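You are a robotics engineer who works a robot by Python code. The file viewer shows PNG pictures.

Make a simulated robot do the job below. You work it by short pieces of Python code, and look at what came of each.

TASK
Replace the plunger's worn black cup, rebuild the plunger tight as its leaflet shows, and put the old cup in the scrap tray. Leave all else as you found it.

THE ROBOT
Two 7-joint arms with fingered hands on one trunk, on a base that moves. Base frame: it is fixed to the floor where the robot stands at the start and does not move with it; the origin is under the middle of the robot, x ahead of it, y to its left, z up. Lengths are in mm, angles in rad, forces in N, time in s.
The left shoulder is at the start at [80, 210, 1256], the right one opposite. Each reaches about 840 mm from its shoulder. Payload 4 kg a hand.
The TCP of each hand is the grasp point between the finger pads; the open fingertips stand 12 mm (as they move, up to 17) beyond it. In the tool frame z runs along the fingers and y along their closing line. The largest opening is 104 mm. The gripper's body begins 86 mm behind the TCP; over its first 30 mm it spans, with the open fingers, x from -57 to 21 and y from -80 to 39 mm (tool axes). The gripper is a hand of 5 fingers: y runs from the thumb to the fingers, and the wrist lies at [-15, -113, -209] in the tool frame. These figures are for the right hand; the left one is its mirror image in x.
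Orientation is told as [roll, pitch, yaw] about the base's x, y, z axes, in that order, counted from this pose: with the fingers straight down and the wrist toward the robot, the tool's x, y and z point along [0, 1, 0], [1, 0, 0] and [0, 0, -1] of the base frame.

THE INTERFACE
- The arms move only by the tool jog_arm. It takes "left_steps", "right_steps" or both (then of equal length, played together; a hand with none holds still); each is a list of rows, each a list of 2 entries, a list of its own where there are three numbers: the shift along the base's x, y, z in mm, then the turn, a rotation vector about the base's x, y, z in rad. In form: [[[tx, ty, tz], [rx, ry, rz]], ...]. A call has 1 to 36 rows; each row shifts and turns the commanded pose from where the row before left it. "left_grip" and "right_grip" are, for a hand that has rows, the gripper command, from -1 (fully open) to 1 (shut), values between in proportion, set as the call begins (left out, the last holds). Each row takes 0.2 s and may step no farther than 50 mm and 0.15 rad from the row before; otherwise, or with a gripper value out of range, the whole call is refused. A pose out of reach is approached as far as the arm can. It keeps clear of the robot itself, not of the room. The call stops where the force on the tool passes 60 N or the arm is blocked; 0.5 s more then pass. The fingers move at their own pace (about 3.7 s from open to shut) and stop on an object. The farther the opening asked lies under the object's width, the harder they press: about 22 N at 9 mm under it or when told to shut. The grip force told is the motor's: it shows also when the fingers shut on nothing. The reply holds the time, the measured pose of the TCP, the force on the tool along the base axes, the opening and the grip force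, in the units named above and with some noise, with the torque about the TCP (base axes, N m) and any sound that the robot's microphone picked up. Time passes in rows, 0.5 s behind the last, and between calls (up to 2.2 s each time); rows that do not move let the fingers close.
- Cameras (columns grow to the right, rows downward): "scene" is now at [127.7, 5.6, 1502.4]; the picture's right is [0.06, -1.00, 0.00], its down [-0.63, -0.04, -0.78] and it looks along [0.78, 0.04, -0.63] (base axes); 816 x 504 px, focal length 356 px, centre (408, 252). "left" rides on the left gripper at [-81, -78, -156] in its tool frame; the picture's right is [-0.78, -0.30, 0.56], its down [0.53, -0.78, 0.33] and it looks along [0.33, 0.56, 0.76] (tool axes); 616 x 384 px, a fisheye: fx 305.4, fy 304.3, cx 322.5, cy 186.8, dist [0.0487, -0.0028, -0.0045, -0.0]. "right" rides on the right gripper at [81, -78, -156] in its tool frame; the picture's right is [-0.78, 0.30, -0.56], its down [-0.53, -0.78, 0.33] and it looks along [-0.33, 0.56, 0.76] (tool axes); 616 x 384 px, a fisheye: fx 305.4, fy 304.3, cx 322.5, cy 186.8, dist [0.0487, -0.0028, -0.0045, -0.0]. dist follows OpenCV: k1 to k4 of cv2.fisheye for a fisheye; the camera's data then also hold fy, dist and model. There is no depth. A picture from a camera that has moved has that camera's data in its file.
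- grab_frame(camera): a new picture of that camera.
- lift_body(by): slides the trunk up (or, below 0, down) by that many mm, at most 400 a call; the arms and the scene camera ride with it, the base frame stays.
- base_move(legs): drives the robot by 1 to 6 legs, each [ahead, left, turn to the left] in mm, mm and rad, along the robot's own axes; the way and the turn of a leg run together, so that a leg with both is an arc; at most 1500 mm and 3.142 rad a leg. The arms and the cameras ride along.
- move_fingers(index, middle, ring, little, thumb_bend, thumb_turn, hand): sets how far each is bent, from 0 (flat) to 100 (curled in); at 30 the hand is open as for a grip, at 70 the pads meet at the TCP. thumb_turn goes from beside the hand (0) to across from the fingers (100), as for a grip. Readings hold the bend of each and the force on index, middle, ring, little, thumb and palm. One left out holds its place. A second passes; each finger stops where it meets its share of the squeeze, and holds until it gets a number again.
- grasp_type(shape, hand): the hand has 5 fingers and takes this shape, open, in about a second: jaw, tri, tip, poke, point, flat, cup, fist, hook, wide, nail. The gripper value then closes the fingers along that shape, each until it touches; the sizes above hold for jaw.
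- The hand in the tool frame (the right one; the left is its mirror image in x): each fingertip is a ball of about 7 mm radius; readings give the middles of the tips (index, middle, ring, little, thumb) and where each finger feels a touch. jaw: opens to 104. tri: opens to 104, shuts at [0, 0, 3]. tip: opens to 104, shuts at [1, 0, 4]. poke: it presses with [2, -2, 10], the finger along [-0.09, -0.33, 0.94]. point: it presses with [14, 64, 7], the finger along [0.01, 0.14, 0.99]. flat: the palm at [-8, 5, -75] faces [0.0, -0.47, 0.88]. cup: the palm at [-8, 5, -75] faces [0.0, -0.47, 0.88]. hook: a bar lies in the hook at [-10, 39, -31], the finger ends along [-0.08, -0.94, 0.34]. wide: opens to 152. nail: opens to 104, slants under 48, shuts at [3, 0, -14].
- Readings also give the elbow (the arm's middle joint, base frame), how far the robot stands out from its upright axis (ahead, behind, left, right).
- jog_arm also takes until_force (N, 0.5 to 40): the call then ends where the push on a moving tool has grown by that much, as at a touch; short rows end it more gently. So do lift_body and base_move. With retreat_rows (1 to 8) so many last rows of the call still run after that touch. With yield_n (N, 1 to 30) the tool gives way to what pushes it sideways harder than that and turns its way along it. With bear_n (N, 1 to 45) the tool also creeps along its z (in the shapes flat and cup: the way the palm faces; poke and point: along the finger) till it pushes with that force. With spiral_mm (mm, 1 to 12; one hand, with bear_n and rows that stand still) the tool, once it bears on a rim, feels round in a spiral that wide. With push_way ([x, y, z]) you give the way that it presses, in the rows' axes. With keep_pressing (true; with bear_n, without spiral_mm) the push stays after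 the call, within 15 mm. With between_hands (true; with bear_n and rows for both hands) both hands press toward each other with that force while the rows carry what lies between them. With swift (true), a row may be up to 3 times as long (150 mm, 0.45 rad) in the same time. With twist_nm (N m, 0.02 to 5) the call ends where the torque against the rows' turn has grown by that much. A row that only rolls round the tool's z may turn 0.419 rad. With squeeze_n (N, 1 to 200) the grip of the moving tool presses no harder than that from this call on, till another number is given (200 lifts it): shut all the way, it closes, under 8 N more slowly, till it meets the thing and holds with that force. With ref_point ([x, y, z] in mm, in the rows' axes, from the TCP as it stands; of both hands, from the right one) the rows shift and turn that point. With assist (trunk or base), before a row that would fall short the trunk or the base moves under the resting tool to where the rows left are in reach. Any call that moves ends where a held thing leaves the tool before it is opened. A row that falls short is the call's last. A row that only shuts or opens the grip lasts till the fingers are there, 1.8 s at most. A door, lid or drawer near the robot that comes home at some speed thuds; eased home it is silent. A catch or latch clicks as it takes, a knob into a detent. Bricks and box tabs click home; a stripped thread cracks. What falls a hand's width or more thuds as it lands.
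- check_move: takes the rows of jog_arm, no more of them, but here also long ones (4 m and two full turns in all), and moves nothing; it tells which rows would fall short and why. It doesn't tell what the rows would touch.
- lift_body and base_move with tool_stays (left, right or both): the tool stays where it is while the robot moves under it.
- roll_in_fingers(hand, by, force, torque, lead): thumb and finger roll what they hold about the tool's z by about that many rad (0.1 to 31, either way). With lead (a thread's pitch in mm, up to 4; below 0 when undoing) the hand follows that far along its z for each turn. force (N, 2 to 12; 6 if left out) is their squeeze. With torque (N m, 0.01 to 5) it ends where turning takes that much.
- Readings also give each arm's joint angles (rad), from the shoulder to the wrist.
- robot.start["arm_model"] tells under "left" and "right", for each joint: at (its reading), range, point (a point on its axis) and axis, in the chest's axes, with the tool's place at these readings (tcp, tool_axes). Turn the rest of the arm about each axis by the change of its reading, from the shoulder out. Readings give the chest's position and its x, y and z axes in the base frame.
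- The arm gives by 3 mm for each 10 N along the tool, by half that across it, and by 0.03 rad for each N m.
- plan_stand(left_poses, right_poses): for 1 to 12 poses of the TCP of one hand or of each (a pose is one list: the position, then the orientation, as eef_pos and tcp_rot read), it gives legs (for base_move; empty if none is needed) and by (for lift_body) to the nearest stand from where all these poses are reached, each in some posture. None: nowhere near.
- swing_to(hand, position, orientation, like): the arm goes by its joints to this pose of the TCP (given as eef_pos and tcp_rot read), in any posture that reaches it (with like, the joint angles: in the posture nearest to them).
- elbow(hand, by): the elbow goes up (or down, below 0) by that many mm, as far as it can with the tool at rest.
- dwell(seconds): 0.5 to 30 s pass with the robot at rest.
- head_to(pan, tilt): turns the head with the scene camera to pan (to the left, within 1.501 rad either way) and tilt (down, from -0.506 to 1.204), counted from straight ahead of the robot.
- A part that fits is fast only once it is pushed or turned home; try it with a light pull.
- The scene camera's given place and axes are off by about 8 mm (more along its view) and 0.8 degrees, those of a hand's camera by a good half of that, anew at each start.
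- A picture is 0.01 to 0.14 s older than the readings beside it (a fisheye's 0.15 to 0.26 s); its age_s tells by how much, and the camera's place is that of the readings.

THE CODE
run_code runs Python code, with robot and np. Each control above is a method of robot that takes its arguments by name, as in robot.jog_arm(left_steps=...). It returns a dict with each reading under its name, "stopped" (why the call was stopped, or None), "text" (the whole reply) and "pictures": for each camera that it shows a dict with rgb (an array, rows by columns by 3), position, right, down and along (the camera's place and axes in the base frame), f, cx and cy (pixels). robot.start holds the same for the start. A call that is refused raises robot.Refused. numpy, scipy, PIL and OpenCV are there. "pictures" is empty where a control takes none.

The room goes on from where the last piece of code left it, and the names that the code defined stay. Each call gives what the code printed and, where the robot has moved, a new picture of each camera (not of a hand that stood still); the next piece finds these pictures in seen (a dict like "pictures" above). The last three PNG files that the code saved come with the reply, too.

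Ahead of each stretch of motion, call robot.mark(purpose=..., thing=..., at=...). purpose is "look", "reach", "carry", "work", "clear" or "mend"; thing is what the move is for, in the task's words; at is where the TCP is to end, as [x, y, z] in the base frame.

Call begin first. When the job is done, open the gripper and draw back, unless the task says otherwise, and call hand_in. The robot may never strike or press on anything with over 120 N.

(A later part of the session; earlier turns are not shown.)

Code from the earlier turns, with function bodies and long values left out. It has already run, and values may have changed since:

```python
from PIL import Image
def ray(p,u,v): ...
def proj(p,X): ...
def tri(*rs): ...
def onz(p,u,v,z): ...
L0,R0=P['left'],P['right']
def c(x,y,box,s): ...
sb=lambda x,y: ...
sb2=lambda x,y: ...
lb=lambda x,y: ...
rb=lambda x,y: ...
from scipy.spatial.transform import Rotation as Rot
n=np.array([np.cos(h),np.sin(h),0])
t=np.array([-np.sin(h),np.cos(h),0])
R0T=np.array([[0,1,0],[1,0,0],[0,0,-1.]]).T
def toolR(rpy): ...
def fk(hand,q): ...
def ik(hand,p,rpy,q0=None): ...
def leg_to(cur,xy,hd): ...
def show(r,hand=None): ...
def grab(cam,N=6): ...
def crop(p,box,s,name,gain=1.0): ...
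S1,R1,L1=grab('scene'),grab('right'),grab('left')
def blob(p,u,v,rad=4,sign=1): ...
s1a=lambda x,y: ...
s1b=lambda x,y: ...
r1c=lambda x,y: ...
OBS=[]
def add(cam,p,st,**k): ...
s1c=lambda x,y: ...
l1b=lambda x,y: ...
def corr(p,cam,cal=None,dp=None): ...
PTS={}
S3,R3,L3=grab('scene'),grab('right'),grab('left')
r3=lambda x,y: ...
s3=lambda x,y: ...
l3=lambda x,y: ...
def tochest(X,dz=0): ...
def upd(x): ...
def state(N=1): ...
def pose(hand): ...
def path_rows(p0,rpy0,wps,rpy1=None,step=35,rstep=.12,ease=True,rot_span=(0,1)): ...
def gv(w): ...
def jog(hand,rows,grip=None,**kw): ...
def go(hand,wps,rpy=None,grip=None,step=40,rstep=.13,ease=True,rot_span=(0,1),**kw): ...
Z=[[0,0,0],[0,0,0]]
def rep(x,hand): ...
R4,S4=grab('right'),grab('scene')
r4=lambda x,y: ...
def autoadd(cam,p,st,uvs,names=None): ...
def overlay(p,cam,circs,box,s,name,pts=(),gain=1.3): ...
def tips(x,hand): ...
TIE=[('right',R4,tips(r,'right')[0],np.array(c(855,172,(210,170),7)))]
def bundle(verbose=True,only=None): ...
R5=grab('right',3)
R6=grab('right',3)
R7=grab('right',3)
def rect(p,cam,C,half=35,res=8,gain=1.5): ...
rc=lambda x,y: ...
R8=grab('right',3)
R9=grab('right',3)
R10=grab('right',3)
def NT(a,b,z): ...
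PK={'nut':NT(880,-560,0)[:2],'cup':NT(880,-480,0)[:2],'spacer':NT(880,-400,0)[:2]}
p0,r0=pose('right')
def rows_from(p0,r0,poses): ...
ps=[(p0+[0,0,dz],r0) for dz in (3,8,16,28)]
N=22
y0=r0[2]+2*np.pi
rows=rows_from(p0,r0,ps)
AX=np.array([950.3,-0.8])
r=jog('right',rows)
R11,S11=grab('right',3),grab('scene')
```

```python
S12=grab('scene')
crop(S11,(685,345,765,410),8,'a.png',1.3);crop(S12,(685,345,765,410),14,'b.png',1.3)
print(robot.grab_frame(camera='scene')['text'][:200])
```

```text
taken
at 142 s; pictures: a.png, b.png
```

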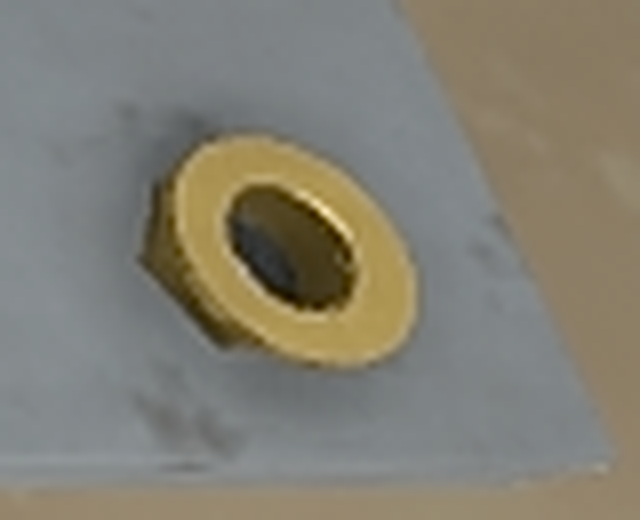

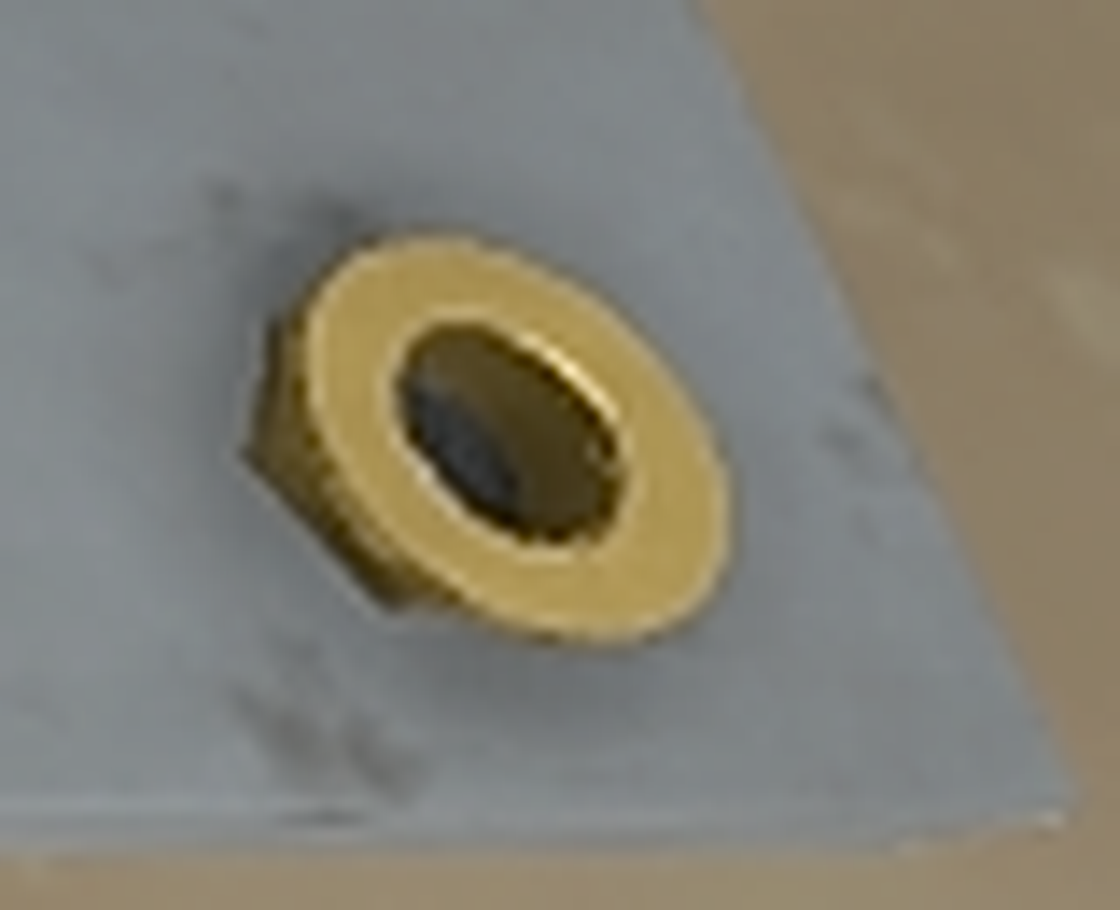

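```python
NUT0=onz(corr(S12,'scene'),*c(515,435,(685,345),14),816);print(NUT0,NUT0@n,NUT0@t)
robot.mark(purpose='reach',thing="upper cup",at=[950,-1,912])
x=upd(robot.grasp_type(shape='tri',hand='right'));print(x['right_fingertips'],x['right_grip_width'])
r=go('right',[[*(AX+[3,-20]),970],[*AX,958]],[0,0,1.2],grip=gv(72),rstep=.14);rep(r,'right')
R13=grab('right',4);crop(R13,(180,150,400,350),5,'a.png',1.3)
```

```text
[ 945.2 -456.1  816. ] 786.5269741182019 -694.842118027157
[[7.6, 54.5, 4.9], [-8.7, 56.2, 3.9], [-25.2, -7.4, -58.0], [-35.1, -8.5, -62.5], [-0.5, -59.1, 2.2]] 96.1
time_s: 145.8
right_eef_pos: [949.6, -0.3, 958.1]
right_tcp_rot: [0.002, -0.003, 1.192]
right_contact_force: [0.5, -0.2, 0.7]
right_torque: [-0.03, -0.01, -0.04]
right_grip_width: 72.2
right_finger_force: 0.1
right_bend: [42.0, 43.0, 95.0, 96.0, 43.0, 99.0]
right_finger forces: [0.0, 0.1, 0.1, 0.0, 0.0, 0.0]
right_fingertips: [[8.5, 43.7, 4.0], [-8.5, 42.4, 4.5], [-24.5, -7.0, -54.9], [-36.2, -8.2, -60.8], [-0.2, -44.1, 3.2]]
right_joint angles: [1.018, 1.426, -1.89, 2.101, 1.086, -0.747, 0.316]
right joints allow a turn about the tool's z of: [1.396, -3.491]
chest position: [552.4, -11.0, 1257.4]
at 146 s; pictures: scene, right, a.png
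```

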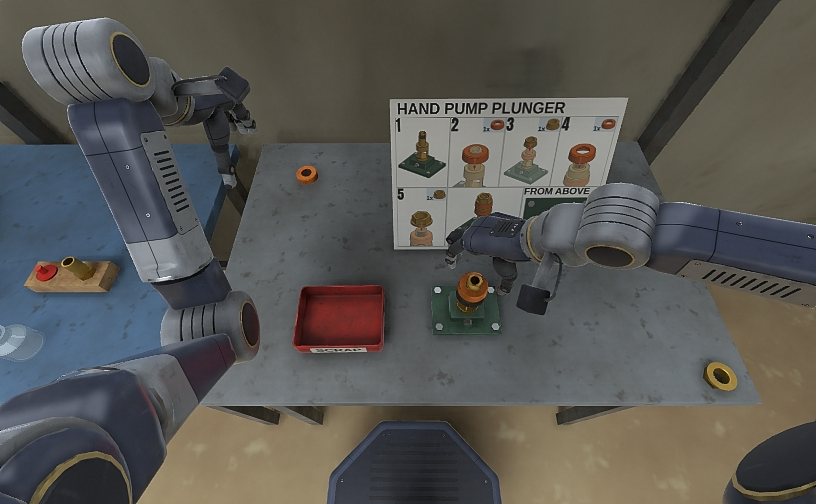

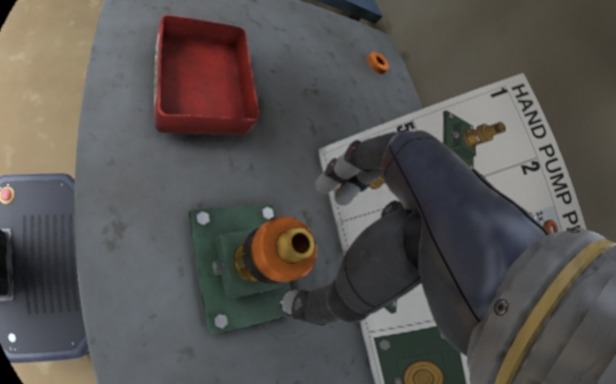

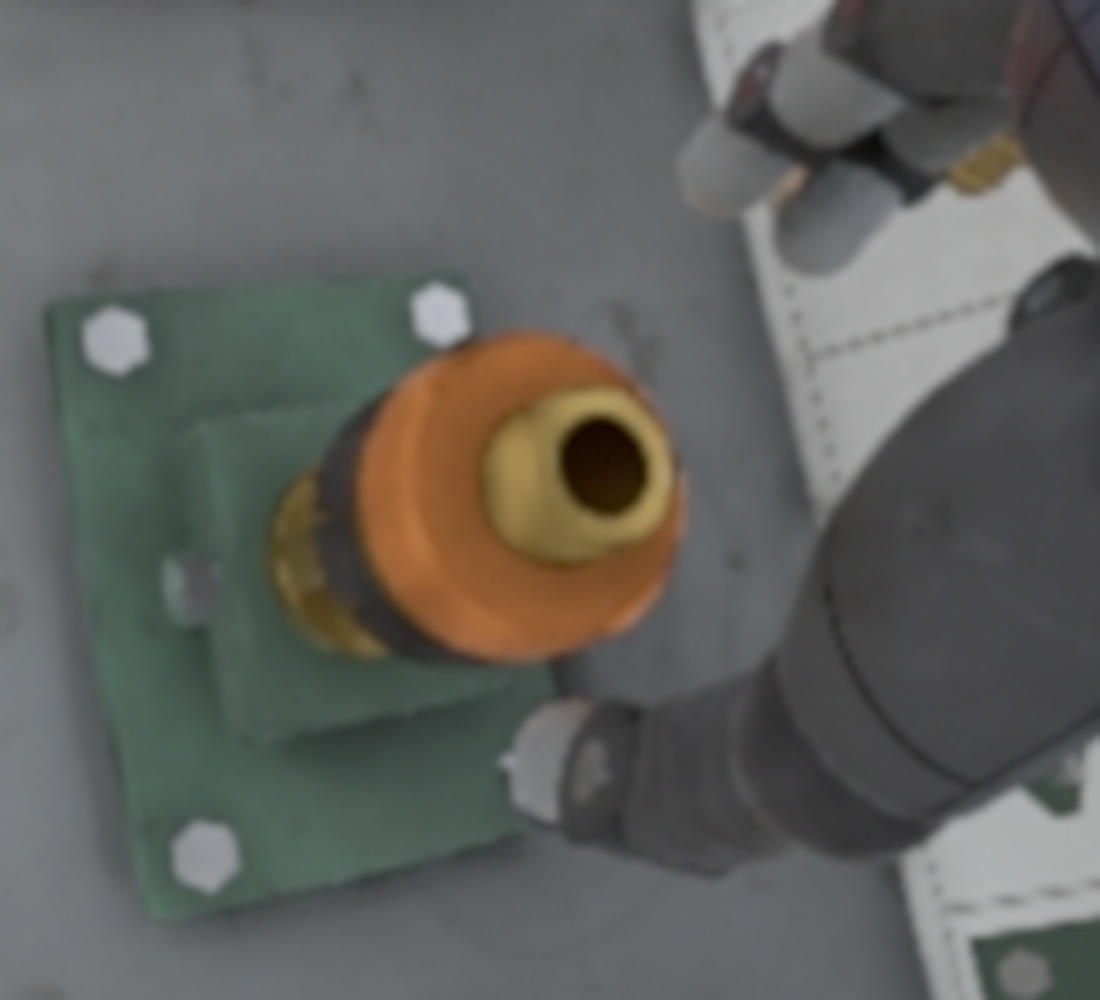

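```python
rd=lambda x,y:c(x,y,(180,150),5)
autoadd('right',R13,13,[rd(603,466),rd(116,341),rd(441,314),rd(206,855),(318.5,150)],['FL','FR','BL','BR','hole','lBL'])
tp=tips(r,'right')
TIE+= [('right',R13,tp[0],np.array(rd(722,172))),('right',R13,tp[1],np.array(rd(819,231)))]
bundle()
A=np.array([*AX,PTS['hole'][2]])
cs=[(A+[0,0,dz],rad) for dz,rad in ((0,7.5),(-15,12.5),(-15,22),(-19,26),(-30,26),(-51,26))]
overlay(R13,'right',cs,(210,170,360,320),7,'a.png',tp[[0,1,4]])
overlay(R10,'right',cs,(225,190,345,310),8,'b.png')
```

```text
hole [-2.9 -2.3]; FL [ 0.3 -3.2]; BL [ 0.2 -1.1]; FR [-3.4 -3.1]; lBL [3.3 2.3]; 
scene [-7.  -2.6 15.2] [ 0.0007 -0.0093 -0.0005]
left [-2.5  3.1 -7. ] [-0.0054 -0.0005  0.003 ]
right [  2.2  -0.6 -11.6] [-0.003   0.0005  0.0096]
zt 800.6 1.6 rms [('s', 0.31), ('l', 0.38), ('r', 0.27), ('s', 0.21), ('r', 0.52), ('l', 0.26), ('r', 0.26), ('s', 0.34), ('l', 0.19), ('r', 0.35), ('r', 0.24), ('r', 0.51), ('r', 0.23), ('r', 0.22), ('r', 1.77)]
FL [898.4  40.  815.4] sd [0.4 0.4 1.2]
cup [1197.   449.4  813.7] sd [1.6 1.3 2.1]
h1 [971.3   4.9 934.5] sd [0.5 0.4 1.2]
h4 [929.7  -6.5 934.5] sd [0.4 0.4 1.2]
hole [950.1  -0.6 933.3] sd [0.5 0.4 1.2]
at 146 s; pictures: a.png, b.png
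```

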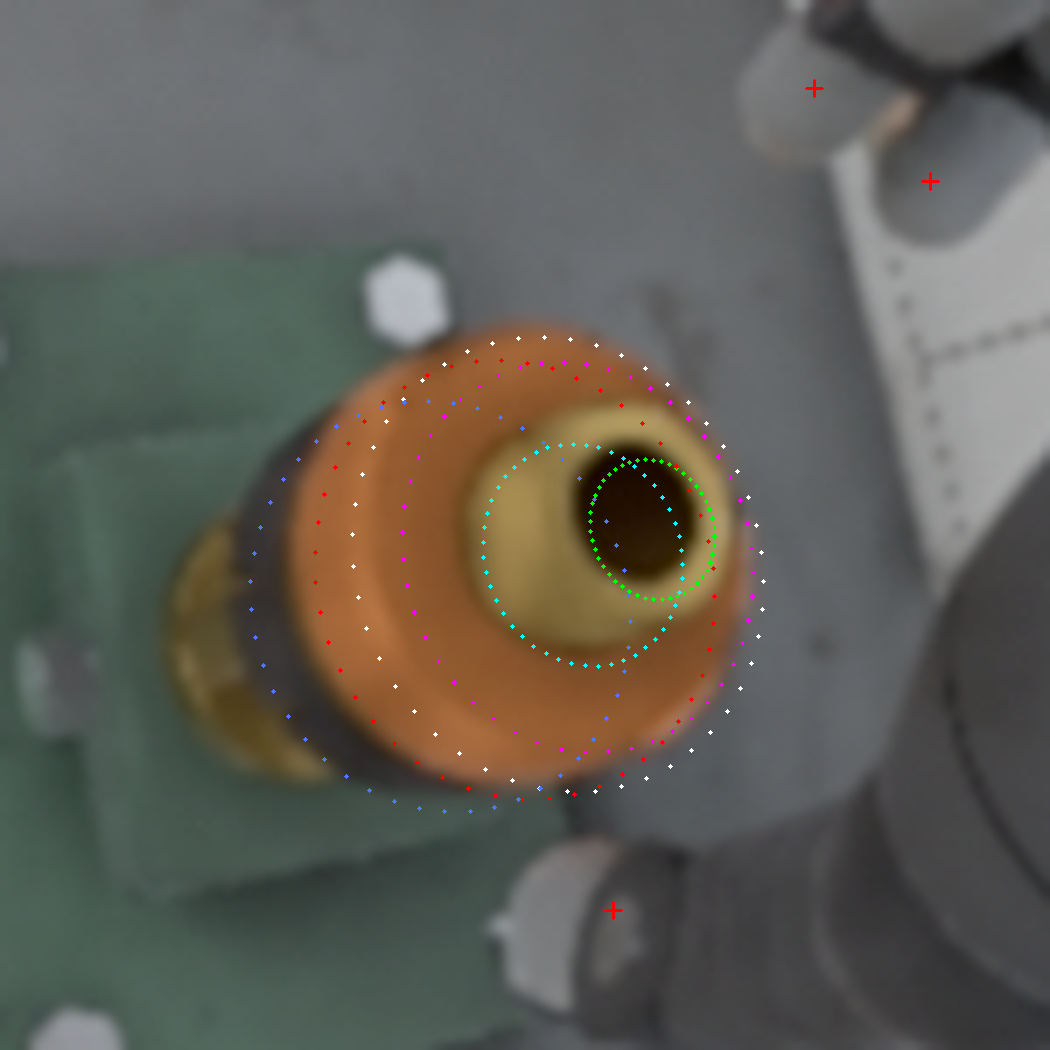

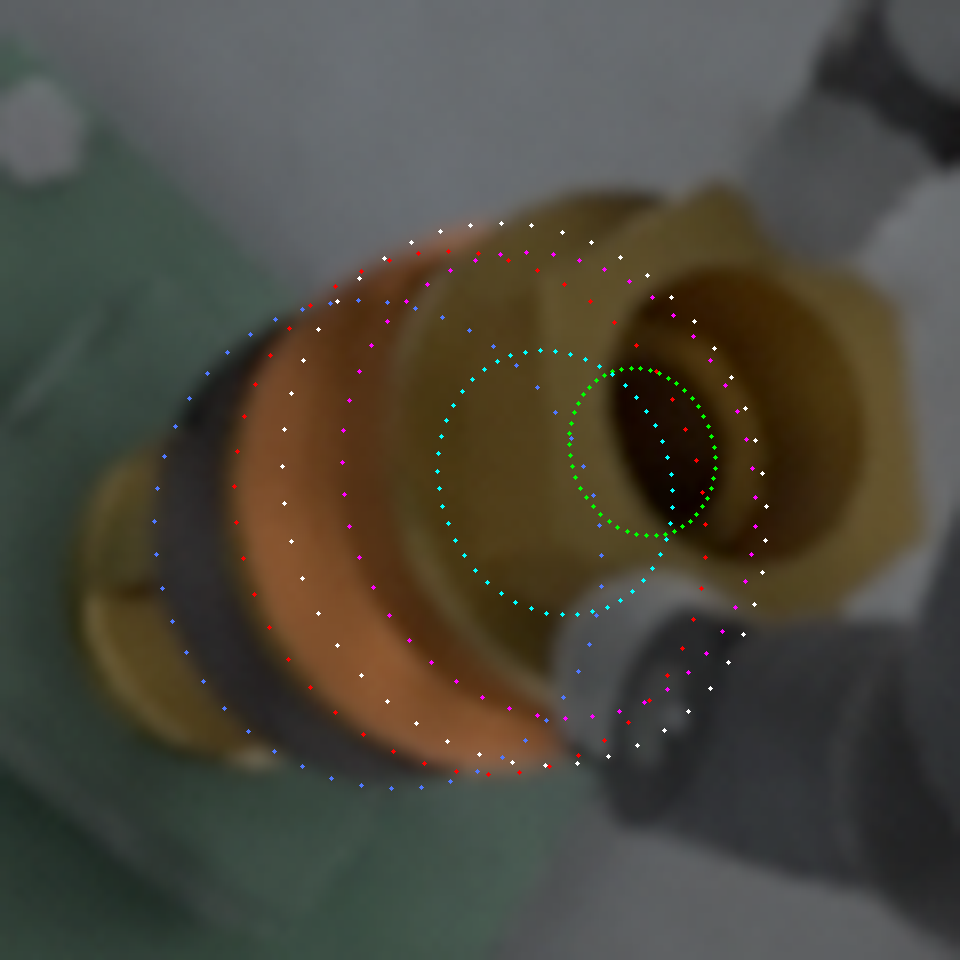

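```python
def relcam(hand):
    p=robot.start['pictures'][hand];R=toolR(robot.start[hand+'_tcp_rot'])
    M=np.stack([p['right'],p['down'],p['along']],1)
    return R.T@(p['position']-np.array(robot.start[hand+'_eef_pos'])),R.T@M
REL={k:relcam(k) for k in ('left','right')}
def tcp_of(p,hand):
    M=np.stack([p['right'],p['down'],p['along']],1);R=M@np.linalg.inv(REL[hand][1])
    return (p['position']-R@REL[hand][0]),Rot.from_matrix(R@R0T.T).as_euler('xyz')
print(REL['right'][0])
R14=grab('right',4)
print(tcp_of(R13,'right'),tcp_of(R14,'right'),tcp_of(seen['right'],'right') if 'right' in seen else '')
for p in (R13,R14): print([np.array(blob(p,*uv,10))-proj(corr(p,'right'),PTS[k])[0] for k,uv in (('FL',(203,218)),('BL',(268,213)),('FR',(221,320)))])
crop(R14,(180,150,400,350),5,'a.png',1.3)
```

```text
[  80.52185053  -77.28461518 -155.04944322]
(array([947.35890834,  -2.21717115, 958.38617804]), array([ 0.00140064, -0.00054926,  1.19086898])) (array([947.35890834,  -2.21717115, 958.38617804]), array([ 0.00140064, -0.00054926,  1.19086898])) (array([947.35890834,  -2.21717115, 958.38617804]), array([ 0.00140064, -0.00054926,  1.19086898]))
[array([ 0.24722426, -2.92229756]), array([ 0.08777324, -0.69214548]), array([-3.1597547 , -2.53097058])]
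[array([ 0.23722426, -2.92229756]), array([ 0.08777324, -0.69214548]), array([-3.1497547 , -2.53097058])]
at 146 s; pictures: a.png
```

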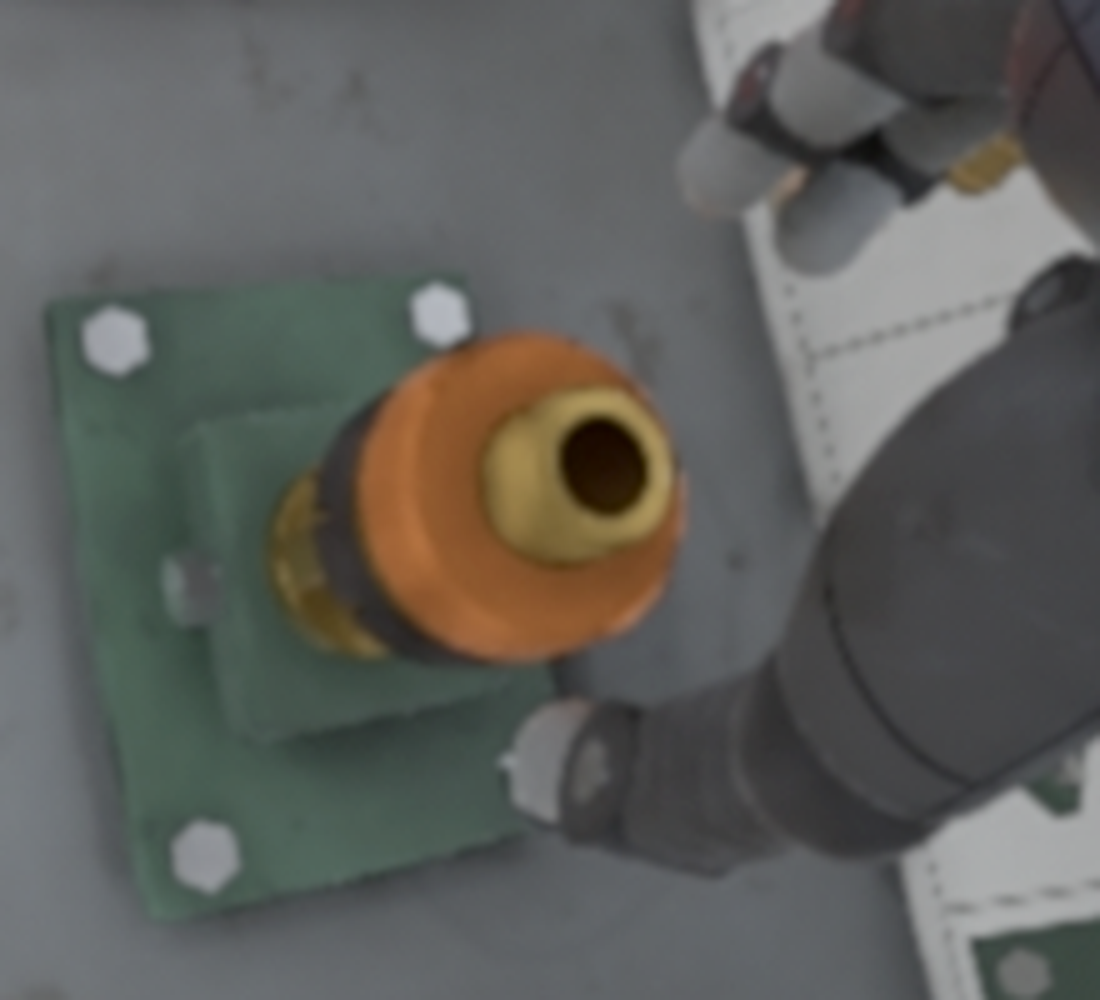

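```python
REL['right']=(np.array([80.6,-77.6,-155.6]),REL['right'][1]);REL['left']=(np.array([-80.6,-77.6,-155.6]),REL['left'][1])
def toolpic(hand,p=None):
    q=dict(p or robot.start['pictures'][hand]);q['position']=REL[hand][0];q['right'],q['down'],q['along']=REL[hand][1].T;return q
print(REL['right'][1].round(4),REL['left'][1].round(4))
OBS[:]=[o for o in OBS if o[1] is not R13]
TP=toolpic('right')
TIE[:]=[('right',TP,np.array([0.2,38.9,4.6]),TIE[0][3]),('right',TP,np.array([8.5,43.7,4.0]),TIE[1][3]),('right',TP,np.array([-8.5,42.4,4.5]),TIE[2][3])]
bundle()
print([ (proj(corr(TP,'right'),x[2])[0]-x[3]).round(1) for x in TIE])
r=go('right',[[*AX,935],[*AX,911.5]],[0,0,1.2],step=22)
r=jog('right',[Z]);show(r,'right')
R15=grab('right',4);print(tcp_of(R15,'right'))
A=np.array([*AX,PTS['hole'][2]])
cs=[(A+[0,0,dz],rad) for dz,rad in ((0,7.5),(-15,12.5),(-15,22),(-19,26),(-30,26),(-51,26))]
overlay(R15,'right',cs,(230,150,400,320),6,'a.png',tips(r,'right')[[0,1,4]])
```

```text
[[-0.7767 -0.5349 -0.3329]
 [ 0.2955 -0.7758  0.5574]
 [-0.5564  0.3347  0.7606]] [[-0.7766  0.534   0.3342]
 [-0.2949 -0.7769  0.5563]
 [ 0.5567  0.3337  0.7608]]
scene [-7.5 -2.2 16.1] [-0.0007 -0.0088 -0.0013]
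left [-1.7  4.  -5.6] [-0.0057  0.0004  0.003 ]
right [ 0.6 -0.2 -9.9] [-0.0038  0.0013  0.0095]
zt 798.7 1.6 rms [('s', 0.32), ('l', 0.4), ('r', 0.28), ('s', 0.21), ('r', 0.5), ('l', 0.26), ('r', 0.26), ('s', 0.34), ('l', 0.18), ('r', 0.34), ('r', 0.16), ('r', 0.47), ('r', 0.24), ('r', 0.16)]
FL [898.4  39.8 812.9] sd [0.4 0.4 1.2]
cup [1196.7  449.5  811.1] sd [1.7 1.3 2.1]
h1 [971.5   5.  932.2] sd [0.5 0.4 1.2]
h4 [929.7  -6.5 932.2] sd [0.5 0.4 1.2]
hole [950.3  -0.5 931. ] sd [0.5 0.4 1.2]
[array([0.2, 0.3]), array([ 1.4, -0.9]), array([-1.2,  0.9])]
{'stopped': None, 'time_s': 147.4, 'right_eef_pos': [950.9, -1.8, 913.6], 'right_tcp_rot': [0.0, 0.006, 1.2], 'right_contact_force': [-0.4, 0.4, -0.1], 'right_torque': [0.01, 0.02, -0.03], 'right_grip_width': 72.2, 'right_finger_force': 0.1, 'right_finger forces': [0.0, 0.0, 0.0, 0.0, 0.1, 0.0]}
(array([949.67839393,  -2.67077036, 911.80465596]), array([-0.00125008,  0.00628275,  1.19983648]))
at 147 s; pictures: scene, right, a.png
```

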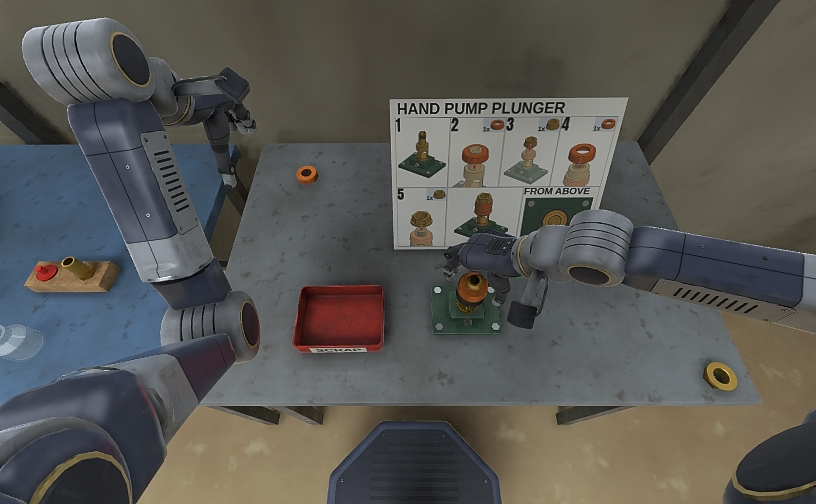

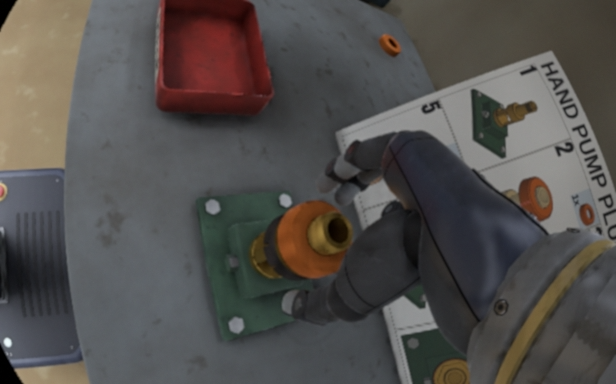

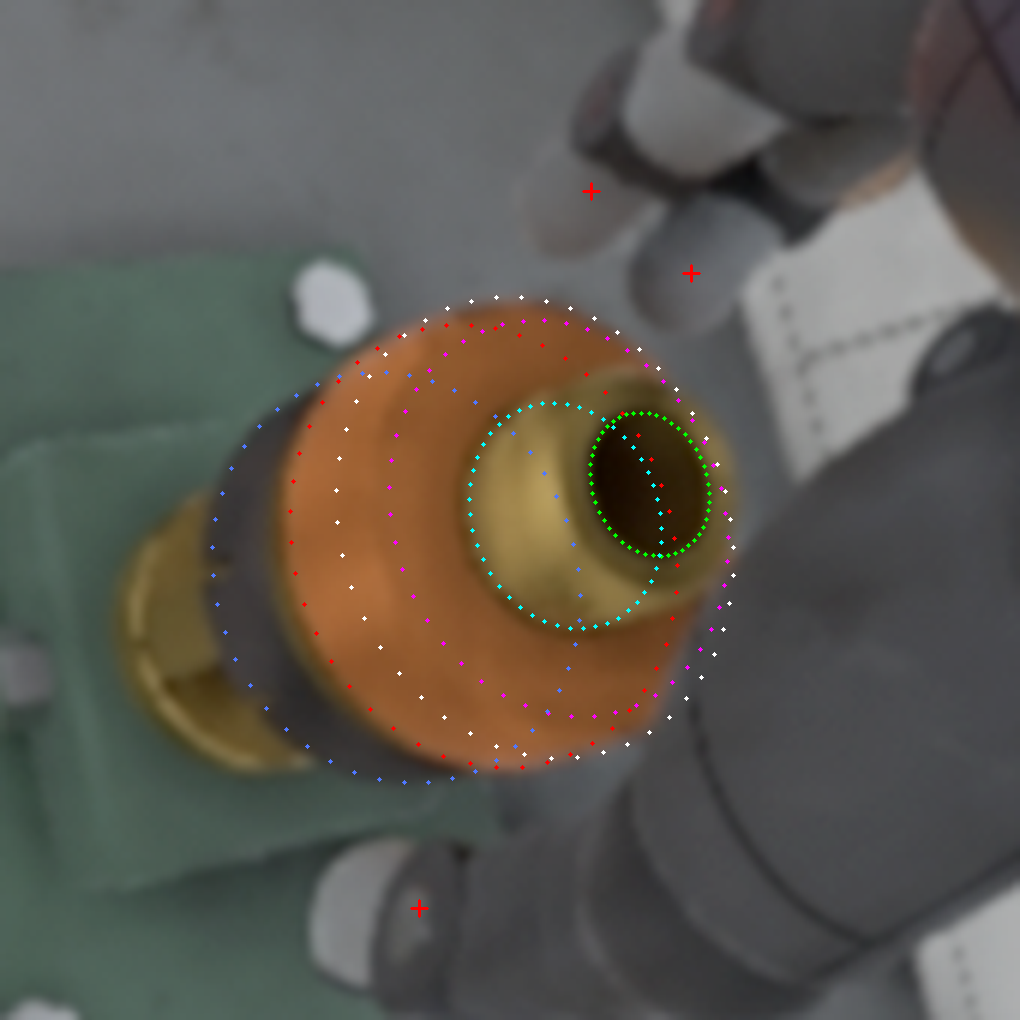

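```python
smp=[(R0,[460.8,-175,1057.8],[-.001,.003,.001]),(R1,[849.9,-107.1,1057.6],[-.001,0,.278]),(R3,[1042.8,-54,1057.8],[0,.004,.275]),(R4,[956.6,-6.8,964.7],[-.004,.001,.788]),(R5,[950.5,-1,932],[.005,0,.789]),(R6,[951.5,-2.7,932.1],[.003,-.004,.785]),(R7,[953.8,-2.7,933.1],[-.001,-.004,1.131]),(R8,[949.1,.7,934.7],[.008,0,1.208]),(R9,[951.1,-.6,938.5],[.002,-.008,1.202]),(R10,[949.3,.2,950.1],[-.013,-.017,-2.633]),(R15,[950.9,-1.8,913.6],[0,.006,1.2])]
D=[];E=[]
for p,X,e in smp:
    R=toolR(e);D.append(R.T@(p['position']-X));E.append(R.T@np.stack([p['right'],p['down'],p['along']],1))
Mm=Rot.from_matrix(E).mean().as_matrix()
D2=[Mm@np.stack([p['right'],p['down'],p['along']],1).T@(p['position']-X) for p,X,e in smp]
print(np.round(D2,1),np.mean(D2,0),Mm.round(4))
Mx=np.diag([-1.,1,1])
REL['right']=(np.clip(np.mean(D2,0),[80.5,-78.5,-156.5],[81.5,-77.5,-155.5]),Mm);REL['left']=(Mx@REL['right'][0],Mx@Mm@Mx)
TP=toolpic('right');TIE[:]=[(a,TP,b,d) for a,_,b,d in TIE]
def pose(hand):
    return tcp_of(robot.grab_frame(camera=hand)['pictures'][hand],hand)
print(pose('right'))
r=go('right',[[*AX,910.3]],[0,0,1.2],grip=1,squeeze_n=15)
r=jog('right',[Z],grip=1,squeeze_n=15);rep(r,'right');print(pose('right'))
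R16=grab('right',4);overlay(R16,'right',cs,(230,150,400,320),6,'a.png',tips(r,'right')[[0,1,4]])
```

```text
[[  80.8  -77.  -155.1]
 [  80.3  -79.1 -157.2]
 [  80.5  -79.2 -154.7]
 [  81.9  -77.4 -154.8]
 [  81.1  -79.  -155.4]
 [  80.4  -78.5 -156. ]
 [  81.7  -79.1 -154.4]
 [  80.7  -77.3 -155.3]
 [  81.   -77.9 -156.3]
 [  82.4  -76.3 -154.6]
 [  81.7  -78.6 -153.8]] [  81.13535318  -78.12114531 -155.22853229] [[-0.776  -0.5349 -0.3343]
 [ 0.2958 -0.7767  0.5561]
 [-0.5571  0.3326  0.7609]]
(array([950.21765895,  -2.00484694, 911.89760113]), array([0.00027392, 0.00468749, 1.20045905]))
time_s: 149.3
right_eef_pos: [950.1, 1.0, 911.3]
right_tcp_rot: [-0.003, -0.004, 1.199]
right_contact_force: [-0.2, 0.9, -0.8]
right_mean force: [0.14, 0.21, -0.2]
right_torque: [0.03, -0.02, 0.02]
right_grip_width: 43.9
right_finger_force: 15.3
right_bend: [54.0, 54.0, 97.0, 98.0, 52.0, 100.0]
right_finger forces: [6.1, 6.8, 0.1, 0.0, 12.9, 0.0]
right_fingertips: [[8.8, 28.2, 4.6], [-8.4, 27.8, 4.3], [-25.0, -7.1, -57.9], [-35.8, -7.9, -63.3], [0.1, -30.8, 2.7]]
right_touch: [[7.6, 23.9, 3.3], [-7.2, 23.9, 4.3], -, -, [-0.4, -26.2, 3.5]]
right_joint angles: [1.021, 1.3, -2.0, 2.023, 0.942, -0.689, 0.293]
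right joints allow a turn about the tool's z of: [1.571, -0.175]
chest position: [552.3, -11.2, 1257.4]

(array([949.72462873,  -0.99670241, 910.59542178]), array([-0.0020562 , -0.00544384,  1.20016539]))
at 149 s; pictures: scene, right, a.png
```

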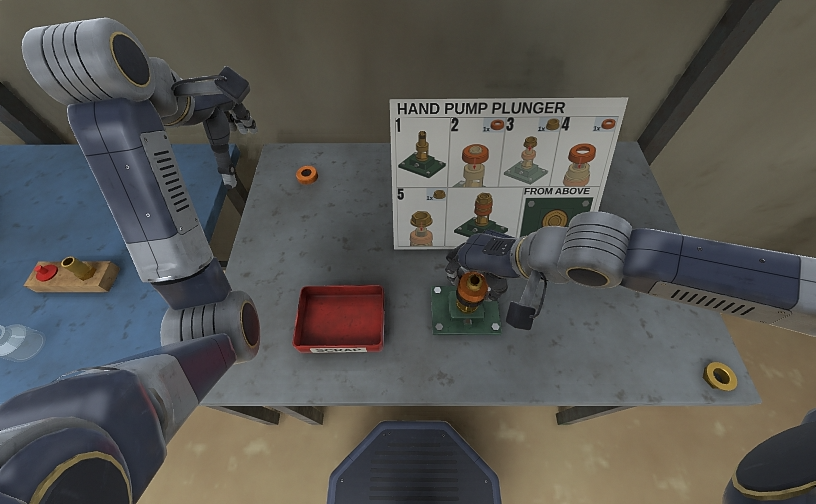

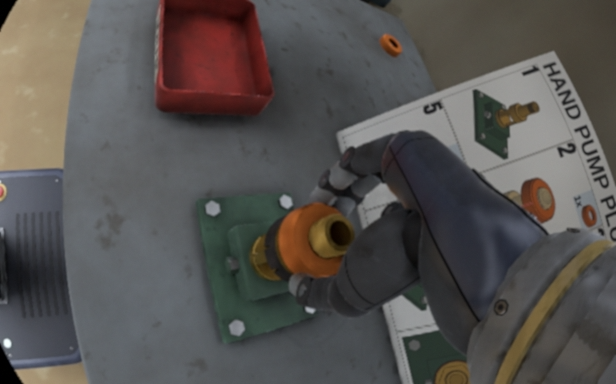

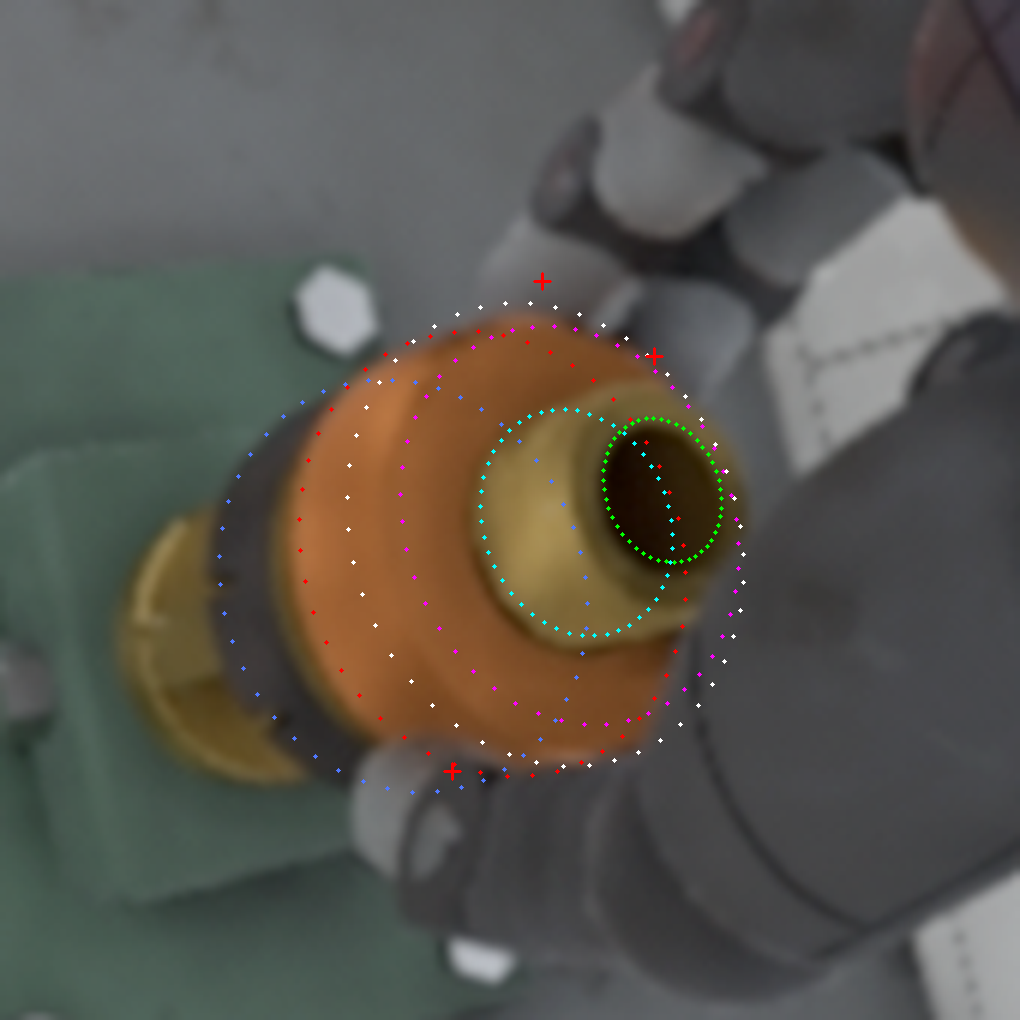

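```python
PK['cup']=NT(880,-500,0)[:2];PK['spacer']=NT(880,-400,0)[:2]
robot.mark(purpose='carry',thing="upper cup",at=[*PK['cup'].round(),810])
up=lambda *d:[[[0,0,x],[0,0,0]] for x in d]
r=jog('right',up(2,4,5,5,6,8,8,8),until_force=8);rep(r,'right');print(pose('right'))
R17=grab('right',3);crop(R17,(210,150,400,320),6,'a.png',1.3)
```

```text
time_s: 151.6
right_eef_pos: [950.8, 1.3, 956.2]
right_tcp_rot: [-0.001, -0.008, 1.2]
right_contact_force: [0.1, -0.3, -0.2]
right_torque: [0.03, -0.01, 0.0]
right_grip_width: 42.7
right_finger_force: 15.1
right_bend: [54.0, 54.0, 100.0, 100.0, 55.0, 99.0]
right_finger forces: [7.8, 7.6, 0.0, 0.1, 14.9, 0.0]
right_fingertips: [[8.8, 28.2, 4.6], [-8.4, 27.8, 4.3], [-26.5, -3.4, -66.2], [-37.0, -6.2, -71.1], [2.0, -31.1, 2.1]]
right_touch: [[7.1, 25.1, 4.0], [-7.1, 23.0, 3.4], -, -, [0.7, -25.4, 2.4]]
right_joint angles: [1.012, 1.419, -1.897, 2.094, 1.079, -0.738, 0.307]
right joints allow a turn about the tool's z of: [1.396, -3.316]
chest position: [552.2, -11.2, 1257.8]

(array([950.98544851,   0.50779156, 955.16899024]), array([-0.00068469, -0.005091  ,  1.20088241]))
at 152 s; pictures: scene, right, a.png
```

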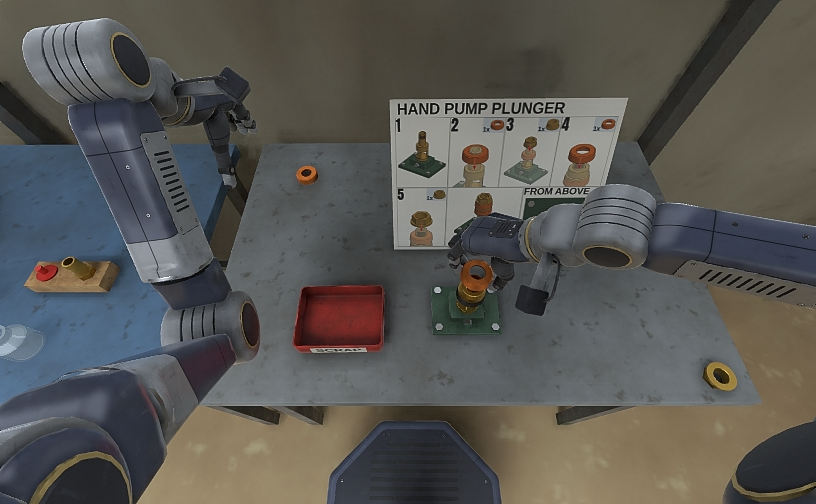

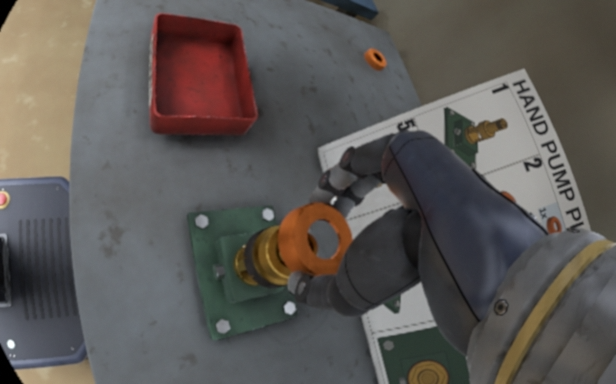

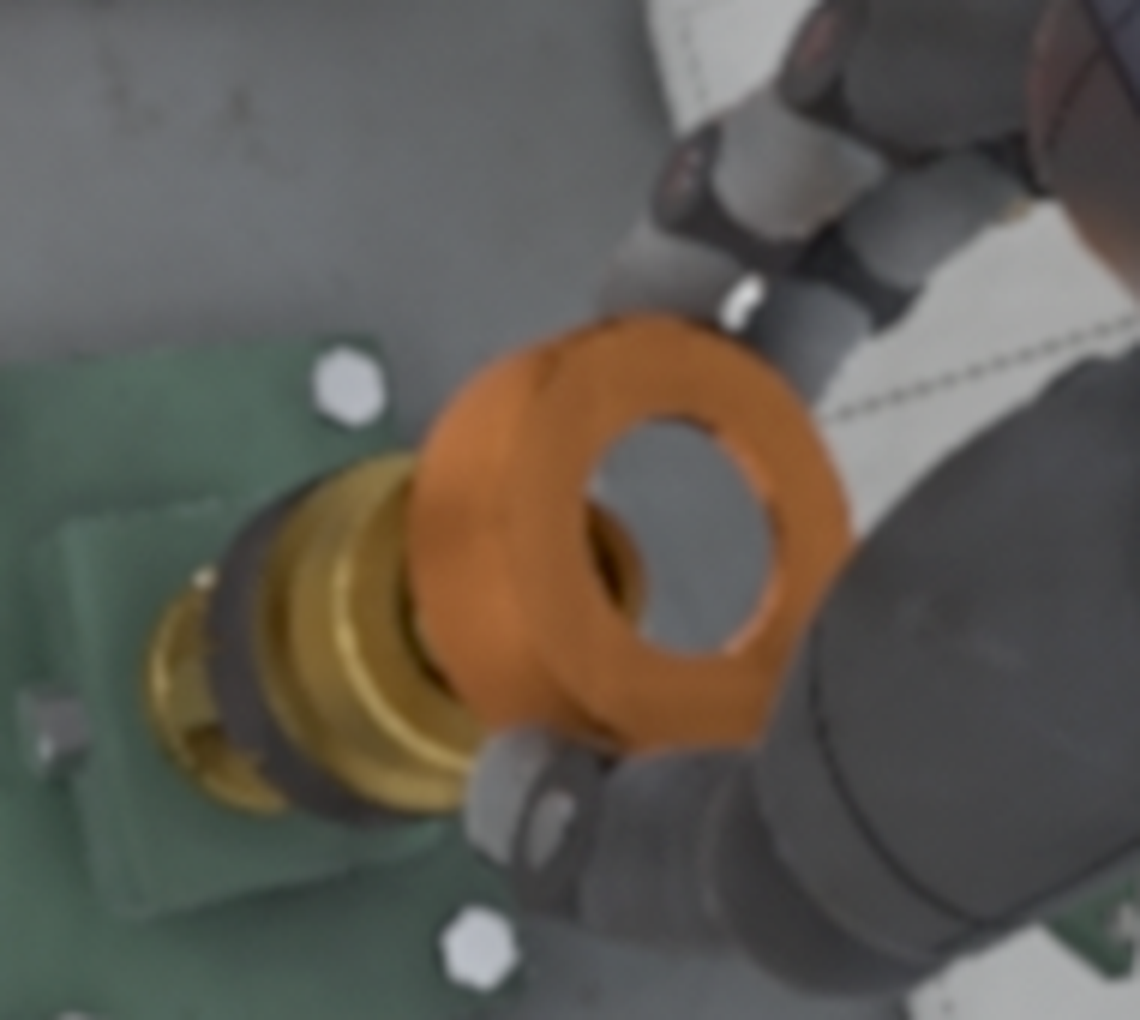

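```python
def arc(p0,p1,zmax=None,N=14,hold=0.3):
    """smooth path: sideways first and down late (or up first and sideways late)"""
    p0=np.array(p0,float);p1=np.array(p1,float);zt=max(p0[2],p1[2]) if zmax is None else zmax
    c1=np.r_[p0[:2]+(p1-p0)[:2]*(0.5 if p0[2]>=zt-15 else 0),zt];c2=np.r_[p1[:2]-(p1-p0)[:2]*(0.5 if p1[2]>=zt-15 else 0),zt]
    return [(1-u)**3*p0+3*u*(1-u)**2*c1+3*u*u*(1-u)*c2+u**3*p1 for u in np.linspace(0,1,N+1)[1:]]
r=go('right',arc(pose('right')[0],[*PK['cup'],824],962),[0,0,1.1]);show(r,'right')
R18=grab('right',2)
r=jog('right',up(-4,-3,-2,-2,-2,-2,-2,-2),until_force=2.5);rep(r,'right');print(pose('right'))
R19=grab('right',3);crop(R19,(210,150,400,320),6,'a.png',1.3)
S19=grab('scene');crop(S19,(440,260,505,325),14,'b.png',1.3)
```

```text
{'stopped': None, 'time_s': 154.3, 'right_eef_pos': [981.2, -246.9, 823.7], 'right_tcp_rot': [0.003, 0.004, 1.102], 'right_contact_force': [0.0, 0.8, 0.5], 'right_torque': [0.02, -0.01, -0.02], 'right_grip_width': 42.3, 'right_finger_force': 15.2, 'right_finger forces': [6.8, 7.5, 0.0, 0.1, 13.9, 0.0]}
time_s: 156.2
right_eef_pos: [982.6, -244.6, 811.4]
right_tcp_rot: [0.002, 0.004, 1.102]
right_contact_force: [0.4, -0.1, -0.4]
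right_torque: [-0.03, 0.05, 0.02]
right_grip_width: 42.5
right_finger_force: 15.1
right_bend: [54.0, 55.0, 100.0, 100.0, 55.0, 100.0]
right_finger forces: [7.0, 7.8, 0.0, 0.0, 14.3, 0.0]
right_fingertips: [[8.6, 26.9, 3.7], [-9.5, 27.6, 3.4], [-26.5, -3.4, -66.2], [-37.0, -6.2, -71.1], [1.1, -32.2, 2.3]]
right_touch: [[6.9, 22.4, 3.0], [-6.8, 23.6, 4.6], -, -, [0.4, -26.6, 3.1]]
right_joint angles: [1.709, 1.197, -2.136, 1.618, 1.785, -0.66, -1.147]
right joints allow a turn about the tool's z of: [0.175, -2.793]
chest position: [552.3, -12.6, 1259.0]
stopped in row 7 (right hand): the force on the tool changed by as much as was asked; the commanded pose now lies on the row's line, as far along as the tool got

(array([ 982.19291335, -245.05816929,  811.75158193]), array([0.00349407, 0.00467419, 1.10400171]))
at 156 s; pictures: scene, right, a.png, b.png
```

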